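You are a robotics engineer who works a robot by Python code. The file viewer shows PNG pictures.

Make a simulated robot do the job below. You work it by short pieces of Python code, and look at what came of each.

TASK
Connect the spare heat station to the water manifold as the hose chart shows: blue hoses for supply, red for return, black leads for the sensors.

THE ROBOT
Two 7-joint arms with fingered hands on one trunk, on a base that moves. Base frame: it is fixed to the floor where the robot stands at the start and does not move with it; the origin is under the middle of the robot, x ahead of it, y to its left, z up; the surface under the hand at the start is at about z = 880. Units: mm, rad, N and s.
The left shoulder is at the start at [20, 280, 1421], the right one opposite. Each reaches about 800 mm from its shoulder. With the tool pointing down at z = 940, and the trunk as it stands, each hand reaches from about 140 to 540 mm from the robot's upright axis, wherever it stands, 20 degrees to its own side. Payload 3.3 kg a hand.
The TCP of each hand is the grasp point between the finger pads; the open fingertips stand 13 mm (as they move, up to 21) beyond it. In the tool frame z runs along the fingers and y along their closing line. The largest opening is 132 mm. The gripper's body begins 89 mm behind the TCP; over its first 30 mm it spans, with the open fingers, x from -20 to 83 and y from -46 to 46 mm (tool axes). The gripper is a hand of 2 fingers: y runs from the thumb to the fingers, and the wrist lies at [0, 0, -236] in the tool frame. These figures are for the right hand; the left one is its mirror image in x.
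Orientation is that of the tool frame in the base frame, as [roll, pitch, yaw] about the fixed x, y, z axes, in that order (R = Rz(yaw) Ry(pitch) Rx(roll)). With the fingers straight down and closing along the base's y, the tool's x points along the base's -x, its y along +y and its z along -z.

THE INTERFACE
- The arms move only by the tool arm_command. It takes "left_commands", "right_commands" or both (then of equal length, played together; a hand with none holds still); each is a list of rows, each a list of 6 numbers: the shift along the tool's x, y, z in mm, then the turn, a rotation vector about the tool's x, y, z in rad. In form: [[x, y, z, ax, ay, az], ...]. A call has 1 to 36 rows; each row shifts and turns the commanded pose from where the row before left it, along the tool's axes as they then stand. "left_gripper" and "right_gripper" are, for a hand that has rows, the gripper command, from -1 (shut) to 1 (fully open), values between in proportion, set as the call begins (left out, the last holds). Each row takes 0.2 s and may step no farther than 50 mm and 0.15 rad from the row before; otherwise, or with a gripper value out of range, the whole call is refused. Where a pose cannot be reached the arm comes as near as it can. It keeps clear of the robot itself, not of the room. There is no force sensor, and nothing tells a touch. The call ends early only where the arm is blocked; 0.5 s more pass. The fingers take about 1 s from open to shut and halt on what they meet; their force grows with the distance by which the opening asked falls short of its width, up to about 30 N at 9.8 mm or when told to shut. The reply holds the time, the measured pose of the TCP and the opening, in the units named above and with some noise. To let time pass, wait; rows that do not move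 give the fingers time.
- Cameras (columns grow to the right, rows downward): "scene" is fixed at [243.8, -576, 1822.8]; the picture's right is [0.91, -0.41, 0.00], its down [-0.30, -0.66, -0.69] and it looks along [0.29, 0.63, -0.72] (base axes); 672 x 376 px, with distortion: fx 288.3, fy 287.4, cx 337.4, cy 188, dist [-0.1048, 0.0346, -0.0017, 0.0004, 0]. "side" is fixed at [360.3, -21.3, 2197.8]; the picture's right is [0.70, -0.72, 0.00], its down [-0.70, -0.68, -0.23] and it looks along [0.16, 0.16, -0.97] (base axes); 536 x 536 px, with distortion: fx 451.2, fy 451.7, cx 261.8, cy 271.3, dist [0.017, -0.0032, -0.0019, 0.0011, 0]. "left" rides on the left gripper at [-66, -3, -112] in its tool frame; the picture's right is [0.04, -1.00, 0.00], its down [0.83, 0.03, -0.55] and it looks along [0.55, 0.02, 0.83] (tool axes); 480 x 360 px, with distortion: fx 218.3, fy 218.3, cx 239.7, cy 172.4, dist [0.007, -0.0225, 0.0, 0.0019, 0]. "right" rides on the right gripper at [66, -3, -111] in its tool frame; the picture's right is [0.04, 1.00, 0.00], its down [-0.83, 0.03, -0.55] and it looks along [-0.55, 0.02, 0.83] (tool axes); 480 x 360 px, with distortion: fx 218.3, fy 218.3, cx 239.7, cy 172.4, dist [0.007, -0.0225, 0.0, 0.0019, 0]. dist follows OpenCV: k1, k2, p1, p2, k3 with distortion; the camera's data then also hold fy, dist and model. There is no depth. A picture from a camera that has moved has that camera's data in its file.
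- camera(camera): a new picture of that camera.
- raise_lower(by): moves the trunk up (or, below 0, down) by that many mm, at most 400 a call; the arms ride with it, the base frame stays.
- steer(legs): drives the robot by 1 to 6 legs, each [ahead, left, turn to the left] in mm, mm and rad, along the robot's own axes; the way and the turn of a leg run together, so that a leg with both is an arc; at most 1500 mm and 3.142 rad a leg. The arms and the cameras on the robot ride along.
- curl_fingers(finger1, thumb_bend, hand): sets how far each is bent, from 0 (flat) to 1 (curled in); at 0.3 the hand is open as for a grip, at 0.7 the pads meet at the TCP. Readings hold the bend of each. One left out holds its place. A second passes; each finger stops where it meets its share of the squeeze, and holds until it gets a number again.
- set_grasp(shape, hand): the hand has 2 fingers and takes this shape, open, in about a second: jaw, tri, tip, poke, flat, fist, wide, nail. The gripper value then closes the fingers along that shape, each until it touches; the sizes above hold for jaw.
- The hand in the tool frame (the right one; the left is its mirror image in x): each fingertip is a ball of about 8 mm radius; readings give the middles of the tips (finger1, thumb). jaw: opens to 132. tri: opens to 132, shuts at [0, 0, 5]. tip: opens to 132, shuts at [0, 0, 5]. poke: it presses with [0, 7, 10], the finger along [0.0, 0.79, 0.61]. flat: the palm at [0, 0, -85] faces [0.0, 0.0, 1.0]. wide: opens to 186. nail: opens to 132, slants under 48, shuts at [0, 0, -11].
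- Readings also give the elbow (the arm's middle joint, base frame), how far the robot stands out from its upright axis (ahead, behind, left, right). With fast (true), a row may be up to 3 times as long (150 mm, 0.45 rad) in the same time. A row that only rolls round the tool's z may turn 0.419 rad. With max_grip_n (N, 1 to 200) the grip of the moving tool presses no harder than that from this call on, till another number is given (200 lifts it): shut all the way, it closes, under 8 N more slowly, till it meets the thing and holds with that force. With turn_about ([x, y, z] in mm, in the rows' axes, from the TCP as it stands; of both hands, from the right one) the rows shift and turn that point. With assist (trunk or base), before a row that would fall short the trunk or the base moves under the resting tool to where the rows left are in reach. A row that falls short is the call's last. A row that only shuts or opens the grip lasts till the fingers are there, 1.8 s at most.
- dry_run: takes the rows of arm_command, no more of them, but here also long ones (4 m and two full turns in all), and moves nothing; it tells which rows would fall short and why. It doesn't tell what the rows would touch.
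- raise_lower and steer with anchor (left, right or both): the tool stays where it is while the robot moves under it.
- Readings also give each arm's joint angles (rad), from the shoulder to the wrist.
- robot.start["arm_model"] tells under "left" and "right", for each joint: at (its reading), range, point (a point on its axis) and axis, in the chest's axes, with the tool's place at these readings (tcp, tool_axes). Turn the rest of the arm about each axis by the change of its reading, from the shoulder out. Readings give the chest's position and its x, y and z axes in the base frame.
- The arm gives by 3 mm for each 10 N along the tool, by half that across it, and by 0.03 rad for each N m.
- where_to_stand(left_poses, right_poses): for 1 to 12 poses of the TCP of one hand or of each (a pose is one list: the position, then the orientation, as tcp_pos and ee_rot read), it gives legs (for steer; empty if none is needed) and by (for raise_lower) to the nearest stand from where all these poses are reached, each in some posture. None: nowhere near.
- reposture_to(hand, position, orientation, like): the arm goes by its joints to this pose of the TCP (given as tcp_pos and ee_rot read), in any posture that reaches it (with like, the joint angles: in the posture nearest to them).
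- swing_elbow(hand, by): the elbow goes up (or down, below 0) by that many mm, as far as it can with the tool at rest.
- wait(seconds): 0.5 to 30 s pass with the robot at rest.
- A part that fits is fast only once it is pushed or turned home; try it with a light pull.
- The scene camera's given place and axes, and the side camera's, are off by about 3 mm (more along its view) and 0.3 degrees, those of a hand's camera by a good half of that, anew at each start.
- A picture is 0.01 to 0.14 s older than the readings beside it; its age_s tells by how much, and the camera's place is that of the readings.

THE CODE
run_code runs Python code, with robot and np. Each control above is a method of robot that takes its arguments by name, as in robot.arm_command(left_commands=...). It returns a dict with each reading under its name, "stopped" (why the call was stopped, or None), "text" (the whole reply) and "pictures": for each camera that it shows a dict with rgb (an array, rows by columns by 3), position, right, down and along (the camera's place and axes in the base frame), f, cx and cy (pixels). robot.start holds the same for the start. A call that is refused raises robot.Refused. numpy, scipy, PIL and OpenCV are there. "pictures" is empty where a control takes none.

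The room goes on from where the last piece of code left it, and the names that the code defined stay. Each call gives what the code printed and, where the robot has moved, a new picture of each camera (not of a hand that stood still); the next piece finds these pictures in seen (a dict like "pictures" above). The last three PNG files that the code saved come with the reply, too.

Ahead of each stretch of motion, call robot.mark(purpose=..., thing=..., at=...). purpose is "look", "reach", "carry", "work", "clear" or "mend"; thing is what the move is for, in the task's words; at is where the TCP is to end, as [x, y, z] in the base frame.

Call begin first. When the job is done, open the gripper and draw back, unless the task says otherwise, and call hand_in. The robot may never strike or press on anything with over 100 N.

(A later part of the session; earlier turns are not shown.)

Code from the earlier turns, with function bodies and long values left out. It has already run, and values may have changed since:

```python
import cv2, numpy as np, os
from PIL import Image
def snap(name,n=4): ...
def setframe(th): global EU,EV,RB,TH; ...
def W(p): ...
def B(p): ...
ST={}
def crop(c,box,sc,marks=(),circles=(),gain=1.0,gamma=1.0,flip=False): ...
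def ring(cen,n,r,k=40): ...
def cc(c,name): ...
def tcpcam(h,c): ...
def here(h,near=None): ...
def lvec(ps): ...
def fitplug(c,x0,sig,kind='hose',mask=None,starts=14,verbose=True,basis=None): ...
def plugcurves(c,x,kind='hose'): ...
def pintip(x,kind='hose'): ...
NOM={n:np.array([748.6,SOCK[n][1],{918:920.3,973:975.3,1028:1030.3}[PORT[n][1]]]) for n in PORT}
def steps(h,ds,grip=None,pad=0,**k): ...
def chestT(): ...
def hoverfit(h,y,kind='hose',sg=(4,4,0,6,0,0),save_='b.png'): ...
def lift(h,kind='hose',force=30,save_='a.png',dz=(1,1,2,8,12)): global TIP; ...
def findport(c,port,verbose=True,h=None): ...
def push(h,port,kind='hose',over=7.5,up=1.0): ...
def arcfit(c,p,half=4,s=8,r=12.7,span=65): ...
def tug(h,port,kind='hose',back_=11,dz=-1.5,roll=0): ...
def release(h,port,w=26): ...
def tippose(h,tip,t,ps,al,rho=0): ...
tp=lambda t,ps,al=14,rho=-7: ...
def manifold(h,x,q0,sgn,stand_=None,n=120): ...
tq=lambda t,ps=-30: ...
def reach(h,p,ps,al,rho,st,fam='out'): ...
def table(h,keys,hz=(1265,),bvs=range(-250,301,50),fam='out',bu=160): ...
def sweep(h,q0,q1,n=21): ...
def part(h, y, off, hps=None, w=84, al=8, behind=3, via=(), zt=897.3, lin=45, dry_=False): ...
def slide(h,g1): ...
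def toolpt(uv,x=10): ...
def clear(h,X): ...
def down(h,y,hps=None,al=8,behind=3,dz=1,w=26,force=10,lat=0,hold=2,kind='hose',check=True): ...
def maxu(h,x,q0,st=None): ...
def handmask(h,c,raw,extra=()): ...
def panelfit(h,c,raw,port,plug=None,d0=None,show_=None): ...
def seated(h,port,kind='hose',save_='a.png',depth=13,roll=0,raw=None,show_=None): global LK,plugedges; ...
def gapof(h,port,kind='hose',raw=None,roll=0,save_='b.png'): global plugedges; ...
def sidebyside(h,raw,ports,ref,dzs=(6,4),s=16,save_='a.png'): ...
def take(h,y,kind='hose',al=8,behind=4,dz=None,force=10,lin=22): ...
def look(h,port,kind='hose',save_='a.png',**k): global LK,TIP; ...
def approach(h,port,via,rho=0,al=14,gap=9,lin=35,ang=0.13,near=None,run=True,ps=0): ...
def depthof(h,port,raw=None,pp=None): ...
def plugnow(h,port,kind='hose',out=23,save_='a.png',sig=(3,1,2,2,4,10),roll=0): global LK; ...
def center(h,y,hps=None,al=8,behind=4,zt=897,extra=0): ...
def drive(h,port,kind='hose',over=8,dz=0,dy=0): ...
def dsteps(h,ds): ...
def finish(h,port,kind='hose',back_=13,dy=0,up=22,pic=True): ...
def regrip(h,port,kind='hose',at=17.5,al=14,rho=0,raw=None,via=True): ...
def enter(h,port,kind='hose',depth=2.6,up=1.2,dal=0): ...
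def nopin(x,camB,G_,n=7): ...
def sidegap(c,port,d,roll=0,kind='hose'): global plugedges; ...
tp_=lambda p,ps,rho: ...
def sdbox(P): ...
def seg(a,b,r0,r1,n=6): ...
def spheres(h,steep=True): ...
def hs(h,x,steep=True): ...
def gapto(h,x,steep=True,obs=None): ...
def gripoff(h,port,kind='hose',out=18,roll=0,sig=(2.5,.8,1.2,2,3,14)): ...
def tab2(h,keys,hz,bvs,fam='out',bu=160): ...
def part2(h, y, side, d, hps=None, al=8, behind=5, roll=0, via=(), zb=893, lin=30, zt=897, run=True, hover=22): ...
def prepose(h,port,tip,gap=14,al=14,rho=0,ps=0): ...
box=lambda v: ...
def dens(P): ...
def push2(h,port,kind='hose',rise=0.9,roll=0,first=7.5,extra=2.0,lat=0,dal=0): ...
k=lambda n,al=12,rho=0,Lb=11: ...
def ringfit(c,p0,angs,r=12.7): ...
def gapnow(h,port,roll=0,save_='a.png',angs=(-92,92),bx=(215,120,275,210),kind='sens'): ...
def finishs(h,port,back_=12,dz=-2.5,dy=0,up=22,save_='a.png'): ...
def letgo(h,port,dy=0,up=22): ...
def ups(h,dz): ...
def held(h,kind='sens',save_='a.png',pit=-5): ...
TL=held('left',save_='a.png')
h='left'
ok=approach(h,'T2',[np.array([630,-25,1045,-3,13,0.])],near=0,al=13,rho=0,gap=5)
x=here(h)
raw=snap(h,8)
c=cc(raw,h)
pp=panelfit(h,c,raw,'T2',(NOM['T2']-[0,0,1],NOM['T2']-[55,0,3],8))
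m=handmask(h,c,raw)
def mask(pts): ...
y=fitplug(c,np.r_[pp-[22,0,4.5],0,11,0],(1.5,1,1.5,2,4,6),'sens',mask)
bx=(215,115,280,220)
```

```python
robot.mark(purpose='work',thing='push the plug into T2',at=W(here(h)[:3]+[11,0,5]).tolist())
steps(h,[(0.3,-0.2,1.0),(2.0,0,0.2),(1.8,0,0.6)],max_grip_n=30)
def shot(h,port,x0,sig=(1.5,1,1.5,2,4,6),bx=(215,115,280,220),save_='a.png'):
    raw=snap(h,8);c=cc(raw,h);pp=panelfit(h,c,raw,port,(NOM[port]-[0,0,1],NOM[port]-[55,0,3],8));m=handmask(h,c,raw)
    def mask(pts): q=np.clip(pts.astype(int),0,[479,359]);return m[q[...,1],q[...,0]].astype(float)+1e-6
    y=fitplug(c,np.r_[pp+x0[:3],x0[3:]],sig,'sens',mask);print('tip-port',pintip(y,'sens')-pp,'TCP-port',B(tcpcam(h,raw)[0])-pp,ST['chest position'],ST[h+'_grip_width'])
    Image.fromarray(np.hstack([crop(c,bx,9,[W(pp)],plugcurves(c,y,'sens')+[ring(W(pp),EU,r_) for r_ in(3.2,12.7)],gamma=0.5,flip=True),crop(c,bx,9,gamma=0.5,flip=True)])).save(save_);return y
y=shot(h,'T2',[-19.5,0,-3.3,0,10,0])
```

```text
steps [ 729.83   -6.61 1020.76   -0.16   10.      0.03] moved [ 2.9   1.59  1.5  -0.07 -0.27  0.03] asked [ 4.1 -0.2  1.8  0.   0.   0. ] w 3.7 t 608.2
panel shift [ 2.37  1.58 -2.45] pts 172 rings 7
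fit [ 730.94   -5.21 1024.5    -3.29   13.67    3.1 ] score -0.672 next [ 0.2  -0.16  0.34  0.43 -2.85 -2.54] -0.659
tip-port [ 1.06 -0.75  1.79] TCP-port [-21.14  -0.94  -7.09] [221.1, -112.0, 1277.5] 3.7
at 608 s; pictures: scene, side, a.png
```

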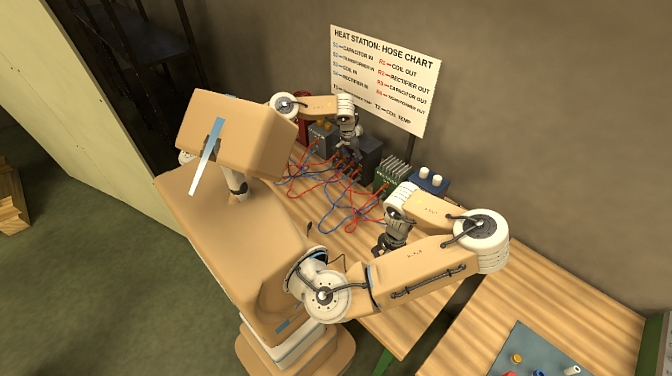

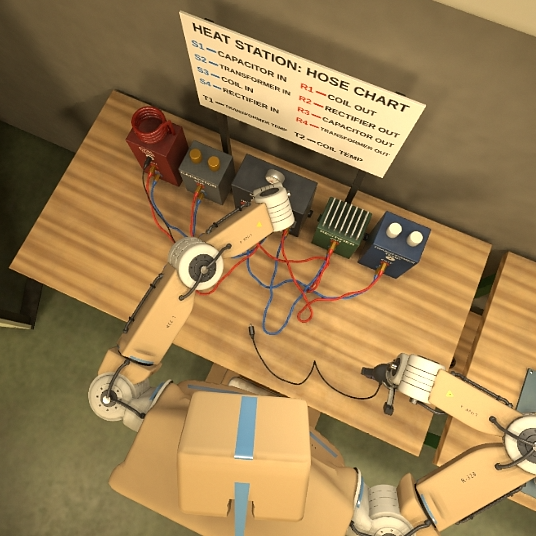

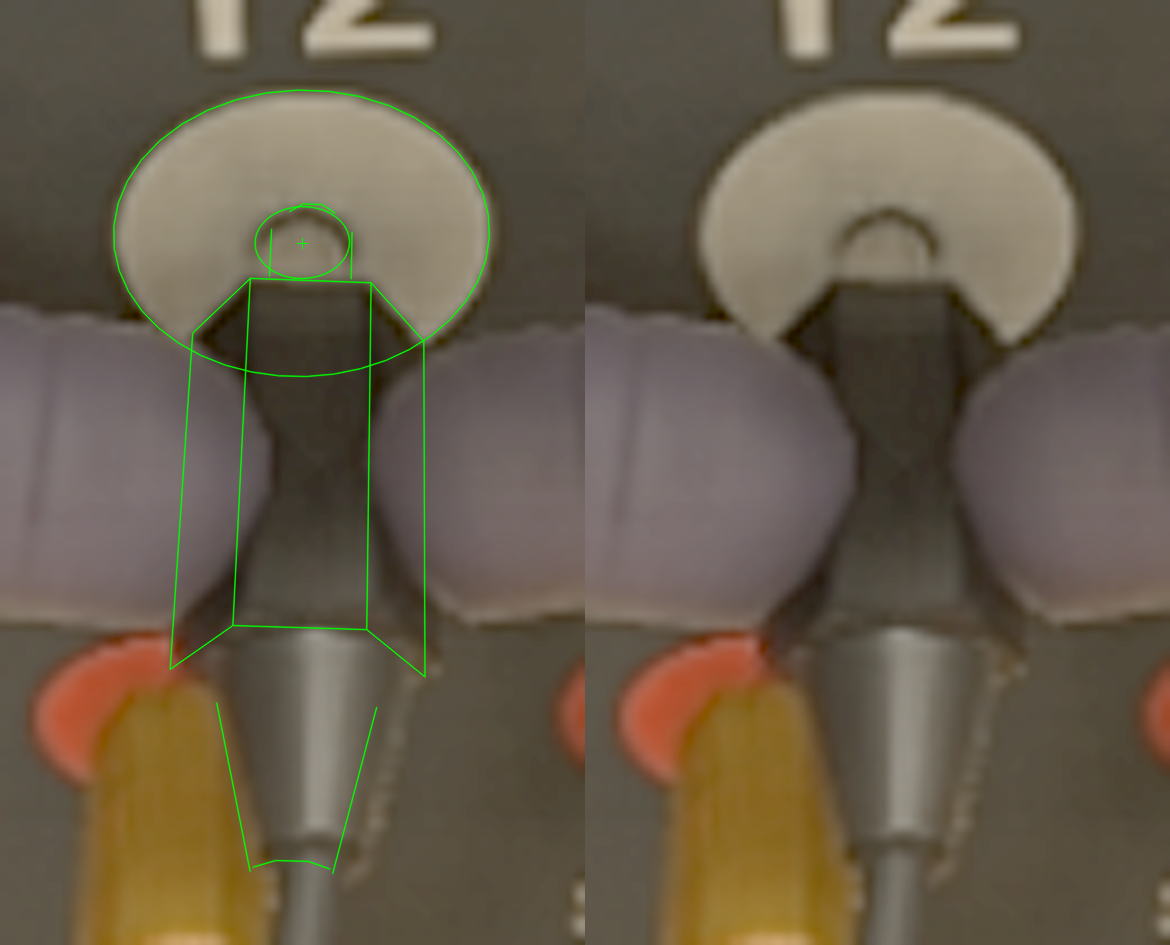

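```python
steps(h,[(0.5,0,1.8),(1.0,0,1.6),(2.2,0,0.5),(2.2,0,0.2)],max_grip_n=30)
y=shot(h,'T2',[-15.5,0,-1,0,3,0],sig=(1.5,1,1,2,2.5,6))
```

```text
steps [ 733.08   -5.74 1023.53    0.05    9.78    0.02] moved [ 3.24  0.88  2.77  0.21 -0.23 -0.01] asked [5.9 0.  4.1 0.  0.  0. ] w 3.4 t 609.2
panel shift [ 2.58  2.48 -1.93] pts 174 rings 7
fit [ 733.88   -4.08 1026.94   -1.96    1.57    1.52] score -0.612 next [ 0.49 -0.23 -0.56  0.14 -0.31  1.81] -0.612
tip-port [ 4.43 -0.04 -0.83] TCP-port [-18.11  -0.95  -4.84] [221.2, -111.5, 1277.8] 3.4
at 609 s; pictures: scene, left, side, a.png
```

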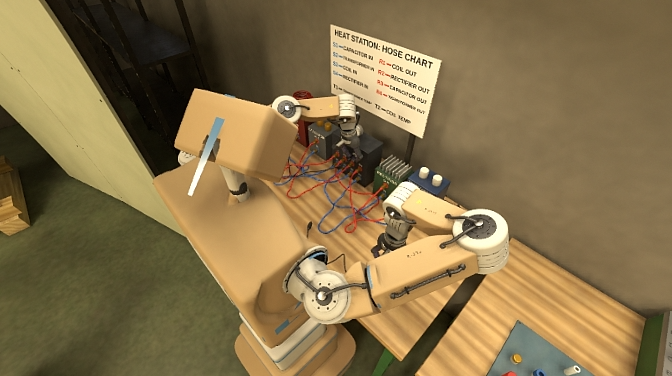

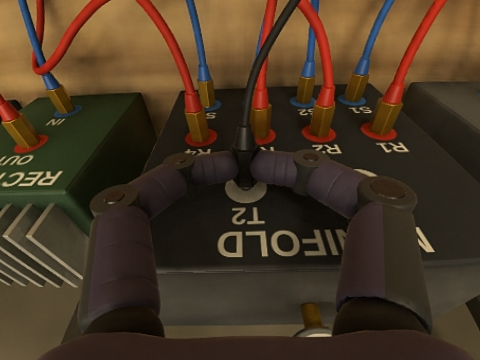

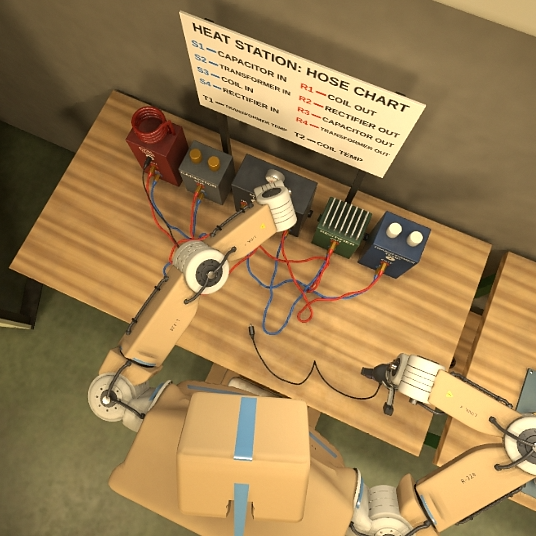

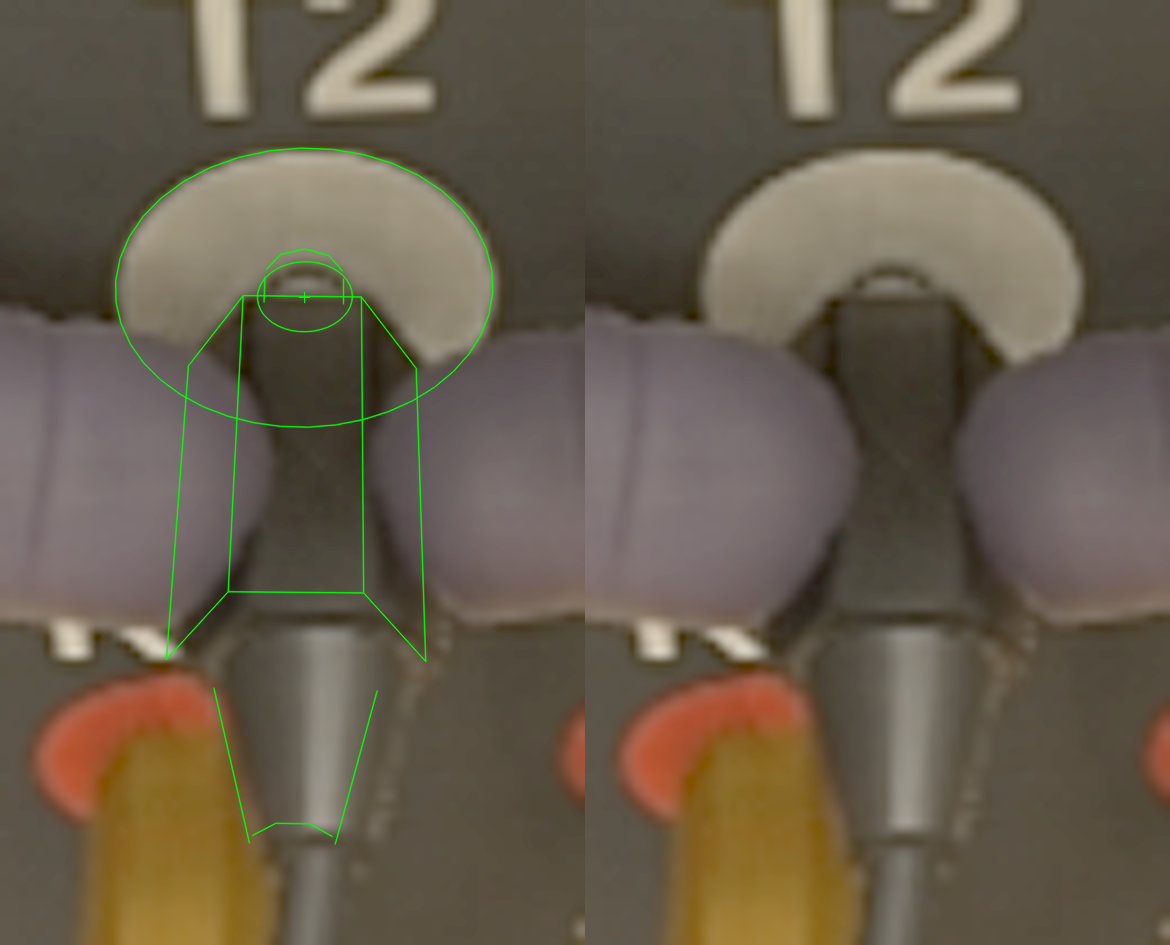

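```python
if dsteps(h,[(9,0,0.5)]):
    steps(h,[(2.2,0,0.2),(2.2,0,0.2),(2.0,0,0)],max_grip_n=30)
    pp=gapnow(h,'T2',angs=(-80,80));print(ST[h+'_joint angles'])
```

```text
every row is in reach
steps [ 738.13   -6.58 1024.6    -0.08    9.55   -0.07] moved [ 5.06 -0.85  1.07 -0.13 -0.23 -0.09] asked [6.4 0.  0.4 0.  0.  0. ] w 3.7 t 610.2
panel shift [ 2.3   1.65 -1.89] pts 173 rings 8
ring [ 3.47  1.48 -3.04] TCP-port [-13.94  -0.8   -2.66]
T2 gap 0.9 [-1.73  1.12  8.06]
[218.1, -111.6, 1276.6] 3.7 [[0.3, 11.5, -10.0], [0.0, -11.4, -10.8]]
[1.803, -0.143, -2.398, 0.529, -1.115, 0.728, 0.829]
at 610 s; pictures: scene, left, side, a.png
```

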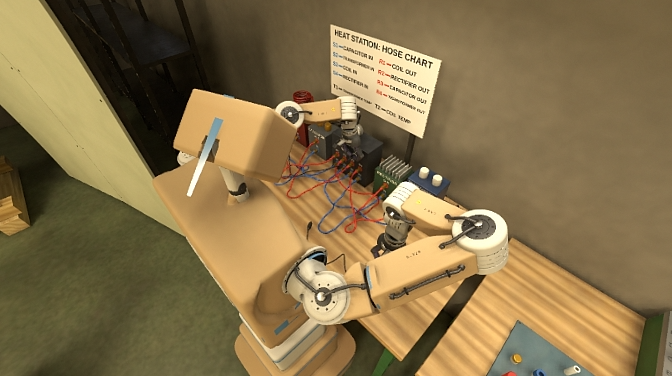

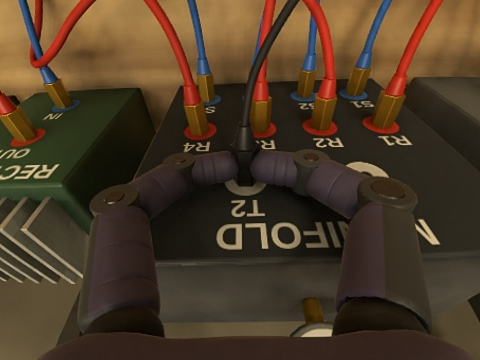

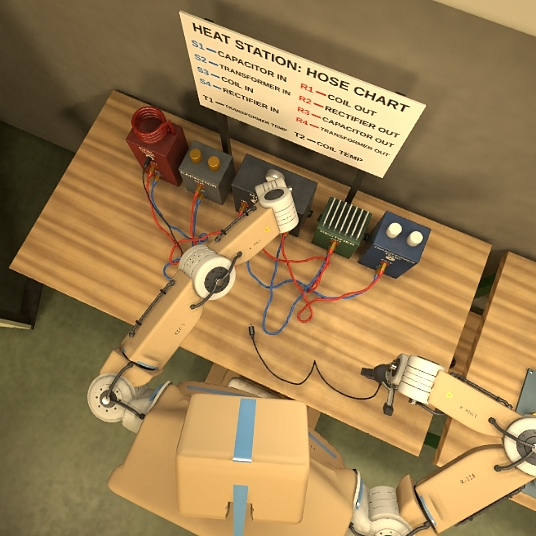

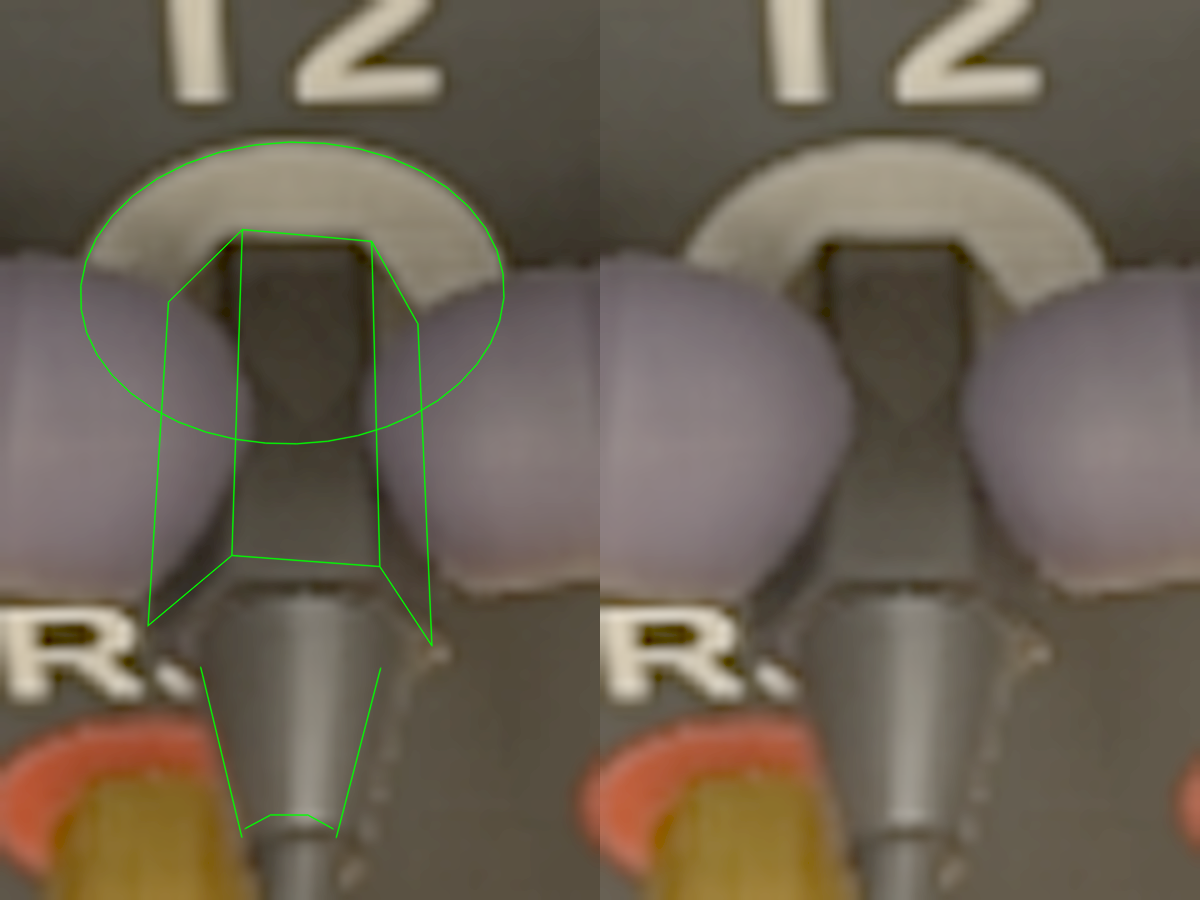

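```python
if dsteps(h,[(2.5,0,0,0,0.5,0)]):
    steps(h,[(1.3,0,0,0,.25,0),(1.3,0,0,0,.25,0)],max_grip_n=30)
    pp=gapnow(h,'T2',angs=(-75,75));print(ST[h+'_joint angles'])
```

```text
every row is in reach
steps [ 738.46   -6.67 1024.71    0.03    9.48   -0.06] moved [ 0.33 -0.09  0.11  0.12 -0.06  0.  ] asked [2.6 0.  0.  0.  0.5 0. ] w 3.8 t 610.8
panel shift [ 2.29  1.64 -1.8 ] pts 181 rings 8
ring [ 2.49  1.56 -2.21] TCP-port [-12.63  -0.97  -3.38]
T2 gap 0.4 [-1.39  0.65  8.79]
[216.9, -111.5, 1277.0] 3.8 [[0.3, 11.5, -10.0], [0.2, -12.3, -10.9]]
[1.798, -0.154, -2.428, 0.51, -1.103, 0.757, 0.836]
at 611 s; pictures: scene, side, a.png
```

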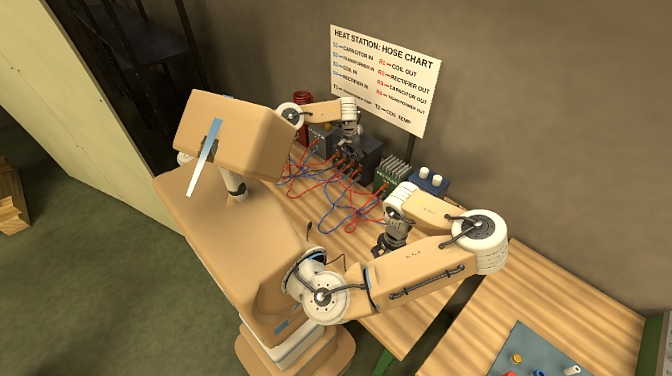

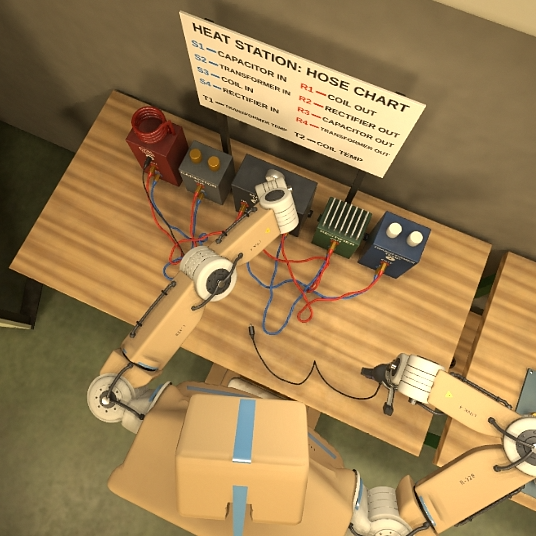

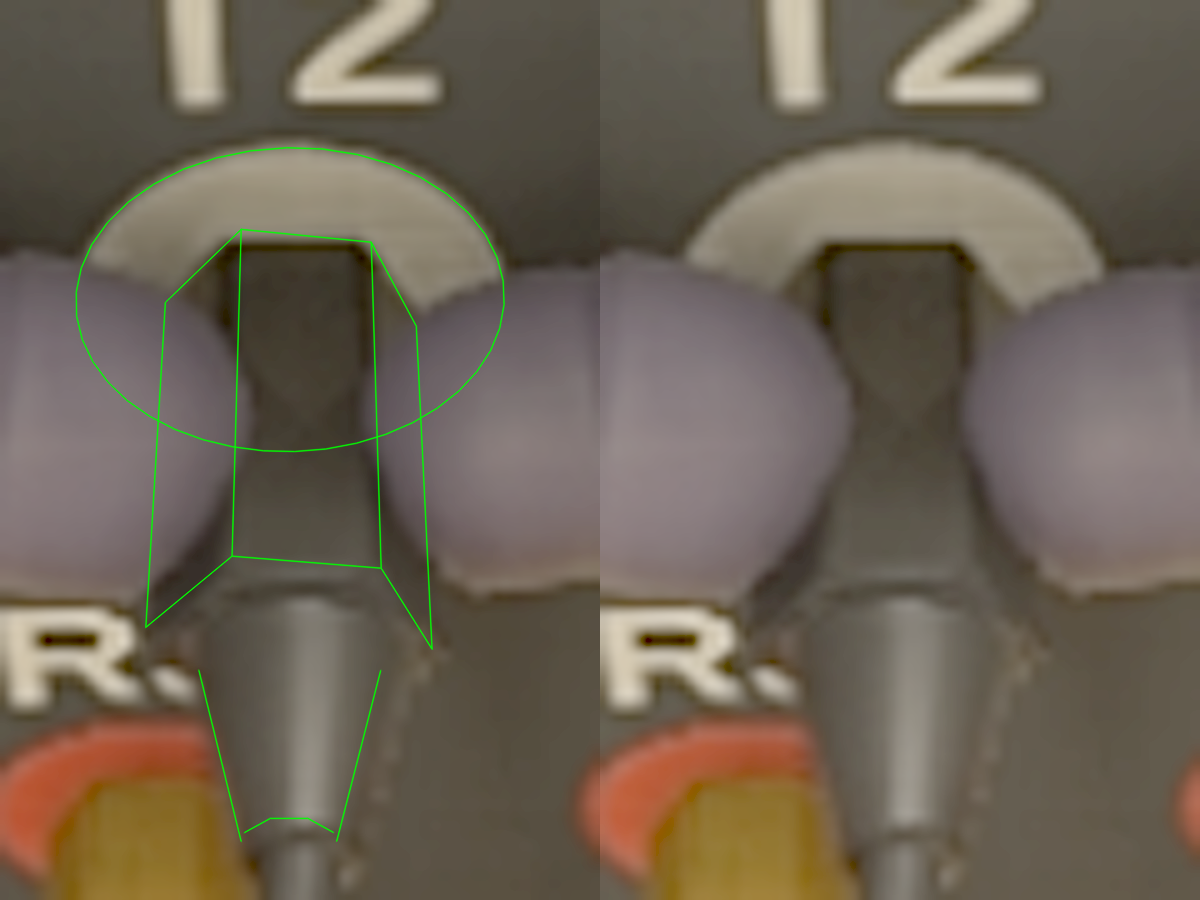

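```python
finishs(h,'T2',back_=13,dz=-1.5)
```

```text
steps [ 735.55   -6.89 1024.67   -0.07   10.68    0.02] moved [-2.92 -0.22 -0.04 -0.11  1.2   0.08] asked [-13.    0.   -1.5   0.    0.    0. ] w 6.1 t 611.9
panel shift [ 1.97  1.44 -2.01] pts 168 rings 8
ring [ 3.25  1.34 -3.21] TCP-port [-16.3   -0.97  -2.42]
T2 gap 1.1 [-2.49  1.52  8.21]
[224.1, -110.3, 1276.9] 6.1 [[0.3, 11.5, -10.0], [-0.8, -12.0, -10.7]]
at 612 s; pictures: scene, side, b.png
```

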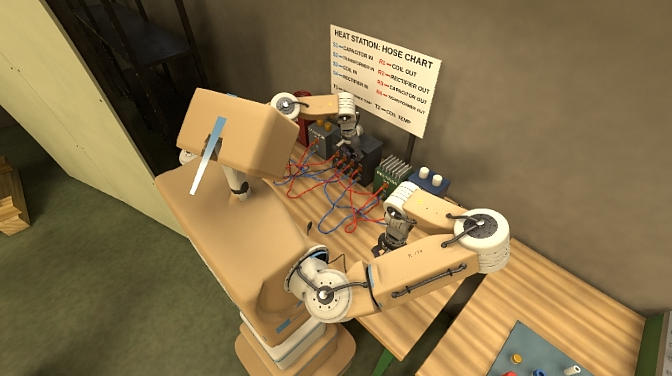

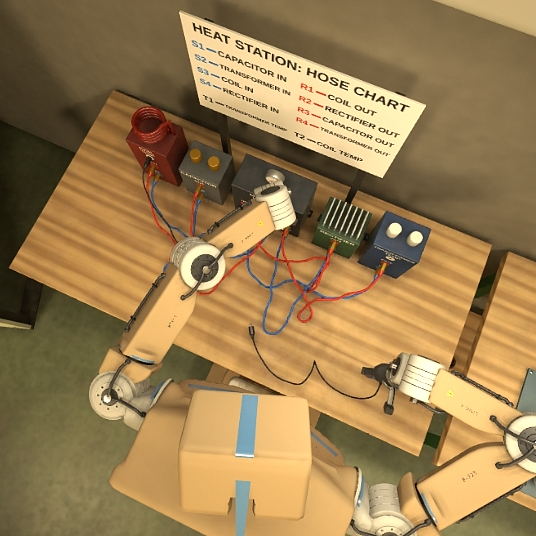

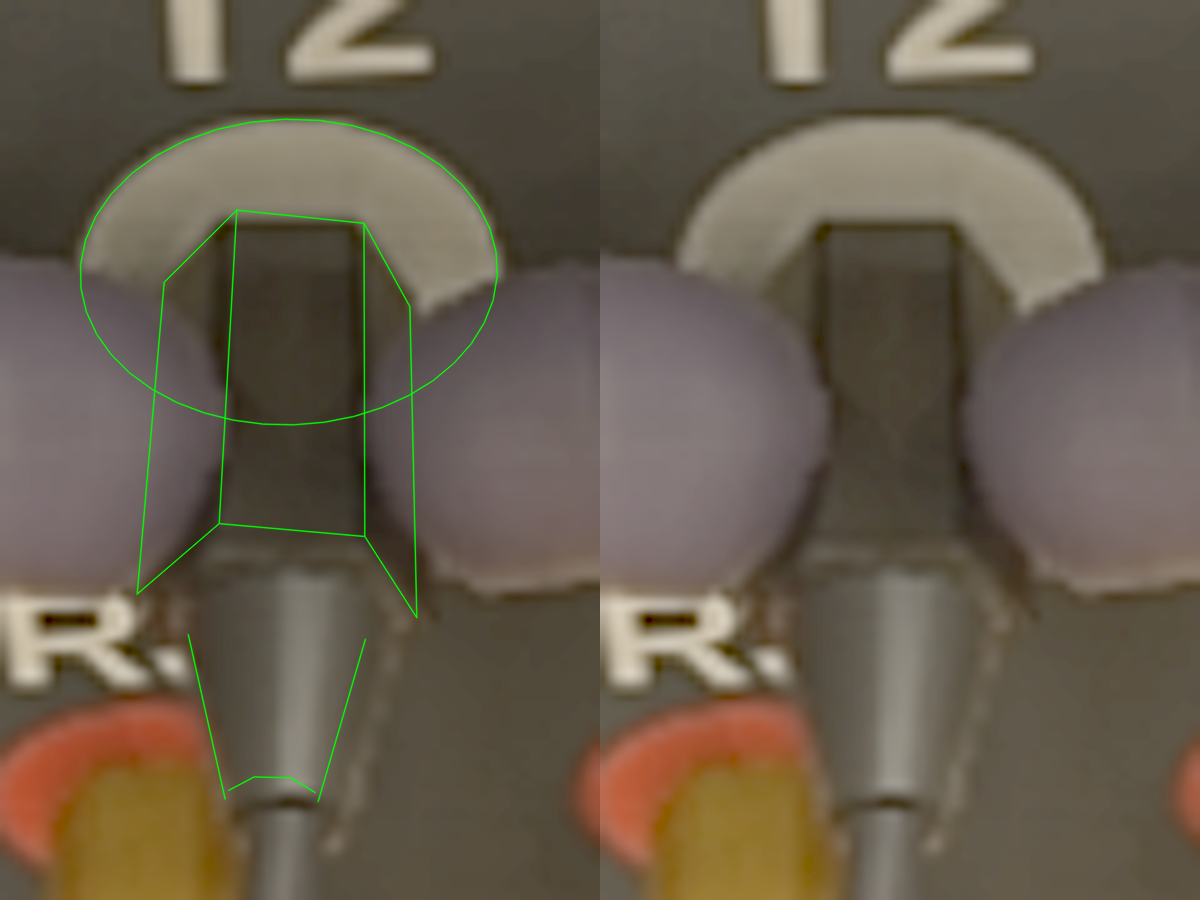

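```python
letgo(h,'T2')
Image.open('a.png').save('b.png')
h='right';THING='black lead T1 - TRANSFORMER TEMP';TIP=held('right',save_='c.png',pit=-3)
ok=approach(h,'tr_t',[np.array([520,-385,1035,2,4,0.]),np.array([630,-340,1040,0,11,0.])],near=0,al=12,rho=0,gap=6)
if ok: d=look(h,'tr_t','sens')
```

```text
steps [ 705.66   -6.58 1047.74    0.07   10.46    0.12] moved [-29.89   0.32  23.07   0.14  -0.22   0.1 ] asked [-24.   0.  22.   0.   0.   0.] w 26.1 t 614.4
panel shift [ 1.28  1.28 -1.13] pts 163 rings 7
ring [ 0.79  1.19 -0.85]
T2 gap 1.5 [-1.06  1.07  3.91]
fit [ 452.29 -422.36 1017.      5.4    -2.71    5.85] score -0.792 next [ 0.13 -0.03  0.04  0.04 -1.06 -1.12] -0.792
 in hand (fwd,left,up) [ 7.32 -1.85  9.53] yaw/pitch/roll [0.29 1.17 5.69] tip [29.07 -1.75  9.97]
[[-0.3, 10.9, -12.4], [-0.4, -13.2, -11.7]] 6.2
10 rows; clearance 26; every row is in reach
right 10 rows -> [ 717.05 -330.34 1014.7    -0.12   12.2     0.03] err [ 2.03 -1.09 -1.7  -0.12  0.2   0.03] w 6.2 q [ 1.87 -0.02 -2.19  0.93 -1.1   0.41  1.03]
fit [ 723.03 -330.08 1024.27   -0.89   13.55    1.62] score -0.733 next [-0.95 -0.27  0.36  1.13  1.93 -2.23] -0.729
 in hand (fwd,left,up) [ 8.44 -1.51  7.49] yaw/pitch/roll [-0.78  1.42  1.42] tip [30.18 -1.81  8.03]
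panel shift [-0.08  0.32 -1.52] pts 40 rings 2
tip->port [ 4.35 -0.43 -0.59] plug yaw/pitch [-0.89 13.55]
at 617 s; pictures: scene, right, left, side, b.png, c.png, a.png
```

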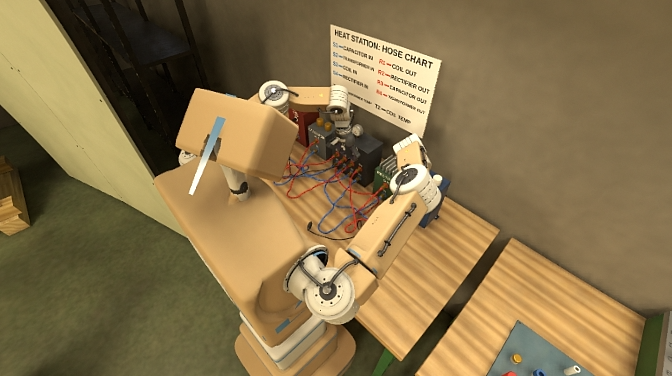

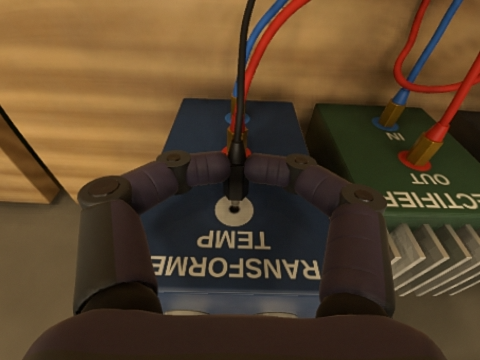

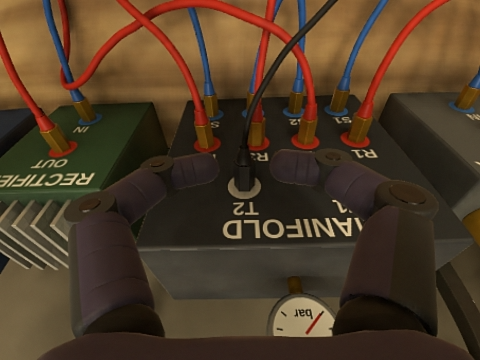

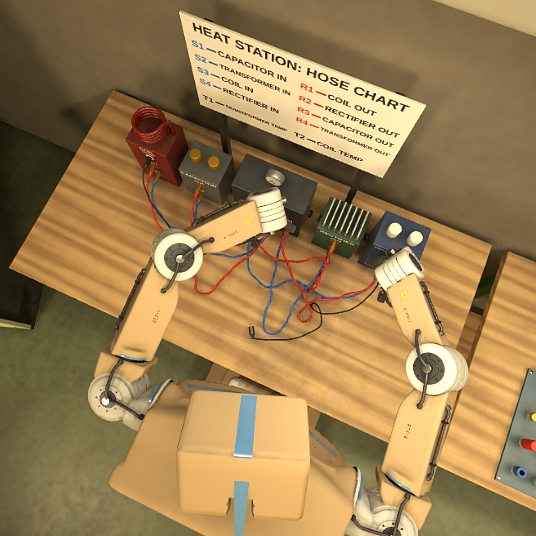

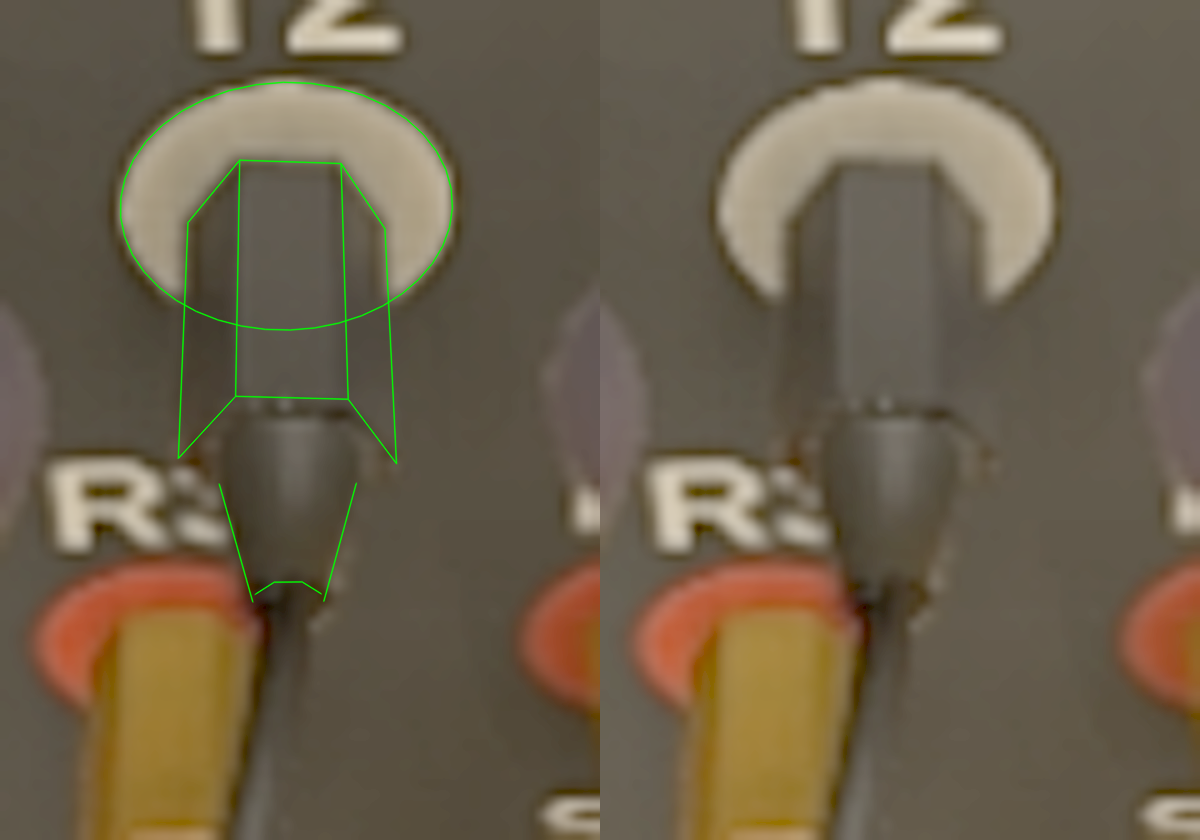

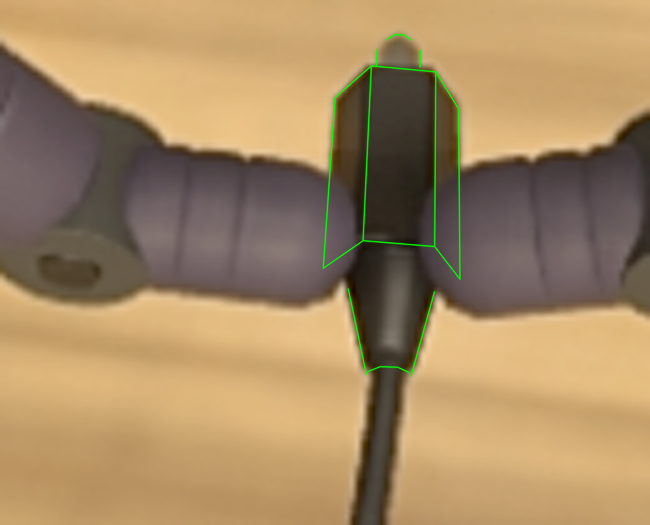

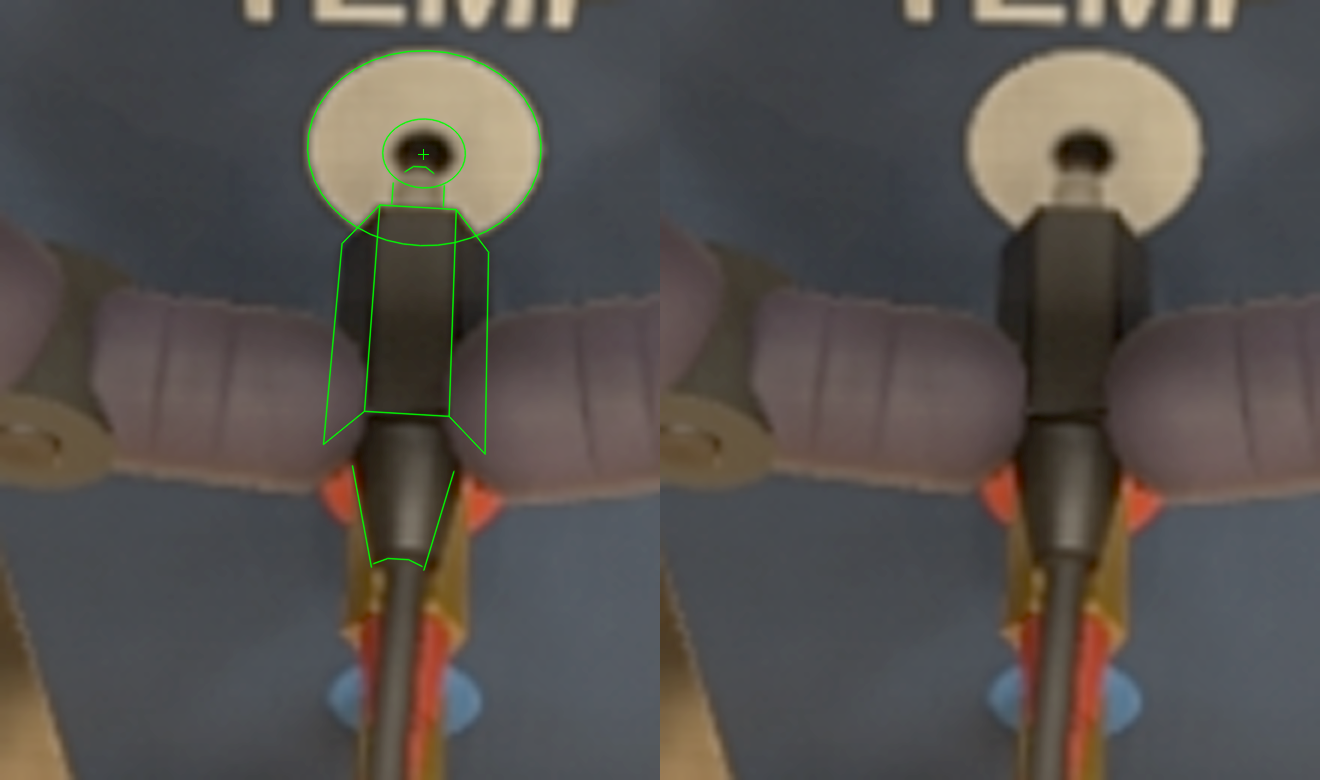

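```python
x=here(h)
if dsteps(h,[(6.8,-.5,.5),(3,0,8,0,-3,0),(12,0,1)]):
    robot.mark(purpose='work',thing='push the plug into TRANSFORMER TEMP',at=W(x[:3]+[14,-.5,7]).tolist())
    steps(h,[(2.6,-0.45,0.5),(2.2,0,0.1),(2.0,0,0.5)],max_grip_n=30)
    y=shot(h,'tr_t',[-19,0,-4.5,0,13,0],bx=(205,125,270,230))
```

```text
right hand would fall short: row 3 (row 3: joint 3 at its end (1 is at the shoulder); short by 4.0 mm and 0.0 rad; another posture of the arm reaches the last pose; with assist the robot looks for a place from which the rows are in reach)
at 617 s; pictures: scene, side
```

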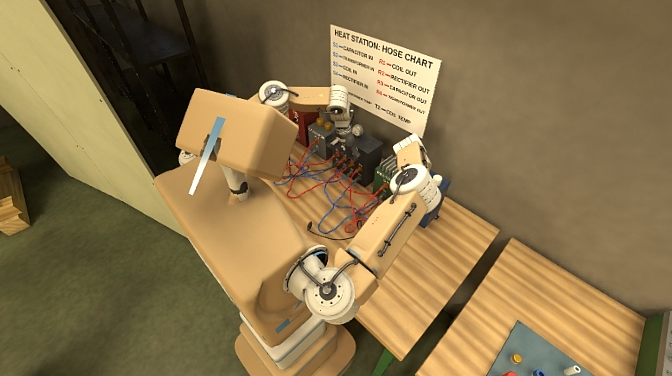

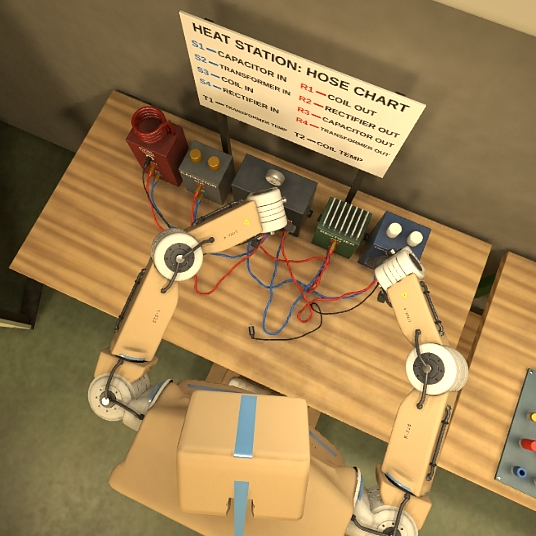

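```python
if dsteps(h,[(6.8,-.5,.5),(3,0,8),(12,0,1)]):
    robot.mark(purpose='work',thing='push the plug into TRANSFORMER TEMP',at=W(x[:3]+[14,-.5,7]).tolist())
    steps(h,[(2.6,-0.45,0.5),(2.2,0,0.1),(2.0,0,0.5)],max_grip_n=30)
    y=shot(h,'tr_t',[-19,0,-4.5,0,13,0],bx=(205,125,270,230))
```

```text
every row is in reach
steps [ 722.39 -330.2  1017.45   -0.1    11.92   -0.05] moved [ 6.03 -1.65  2.28 -0.03 -0.21 -0.08] asked [ 6.8  -0.45  1.1   0.    0.    0.  ] w 6.2 t 618.1
panel shift [ 0.2  -0.64 -1.05] pts 32 rings 1
fit [ 729.3  -331.75 1025.7     1.26   15.13    0.94] score -0.750 next [ 0.03  0.   -0.05 -0.01  0.08 -0.18] -0.750
tip-port [1.49 0.5  2.13] TCP-port [-26.42   1.59 -11.8 ] [219.9, -109.7, 1277.4] 6.2
at 618 s; pictures: scene, right, side, a.png
```

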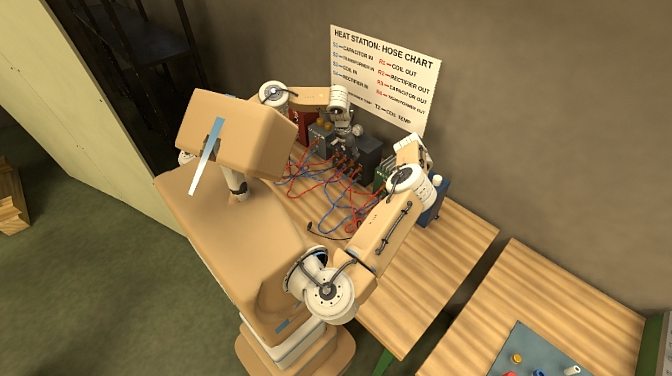

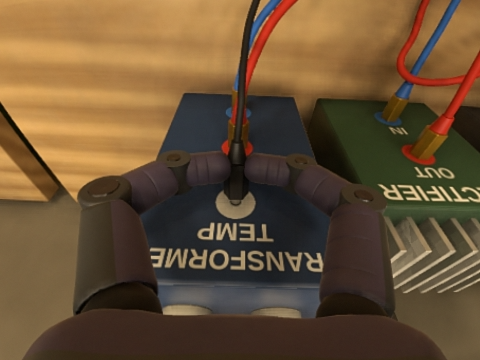

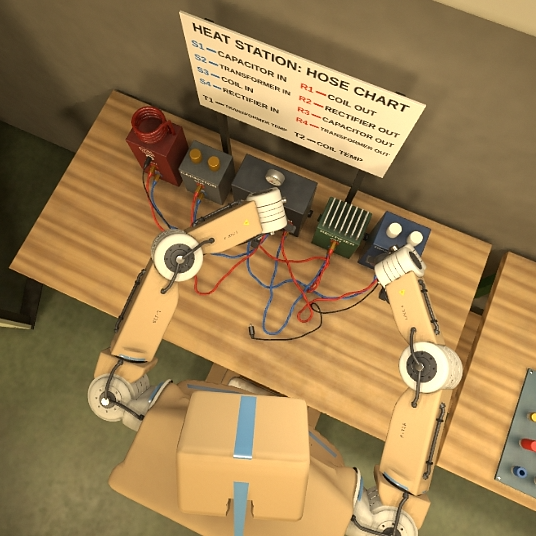

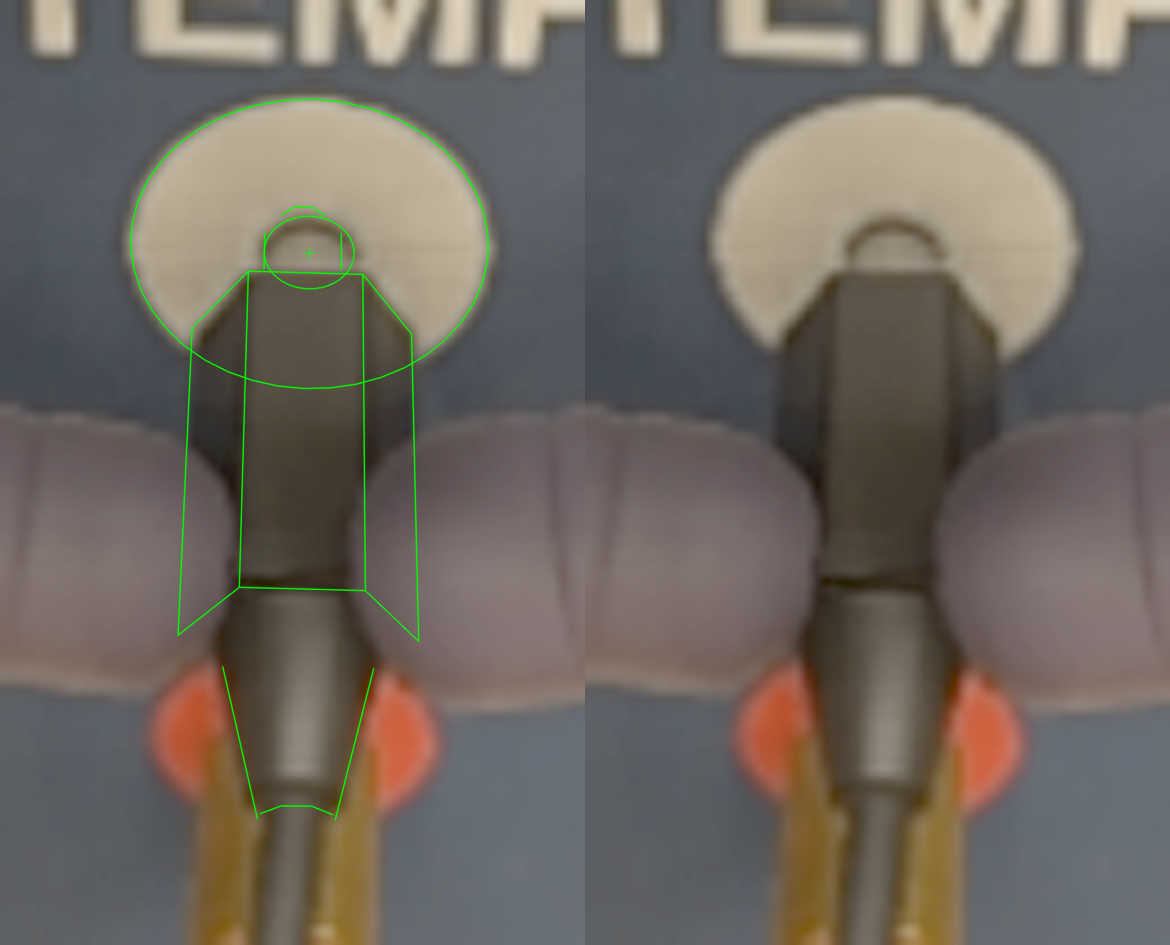

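```python
steps(h,[(0.1,0,2.2),(0.2,0,2.2),(0.8,0,1.4),(1.8,0,0.4),(1.8,0,0.2)],max_grip_n=30)
y=shot(h,'tr_t',[-15.5,0,-1,0,3,0],sig=(1.5,1,1,2,2.5,6),bx=(205,125,270,230));print(ST[h+'_joint angles'])
```

```text
steps [ 728.1  -329.05 1021.97   -0.17   11.74   -0.08] moved [ 5.71  1.16  4.52 -0.07 -0.18 -0.03] asked [4.7 0.  6.4 0.  0.  0. ] w 5.8 t 619.5
panel shift [ 0.36  0.39 -1.23] pts 28 rings 1
fit [ 733.82 -330.75 1028.73    0.39    7.33    3.12] score -0.642 next [ 0.11  0.09 -0.12  0.2  -0.16 -4.88] -0.640
tip-port [6.43 0.16 2.43] TCP-port [-20.86   1.72  -7.1 ] [219.7, -109.8, 1277.4] 5.8
[1.859, -0.084, -2.253, 0.778, -1.096, 0.524, 0.963]
at 619 s; pictures: scene, right, side, a.png
```

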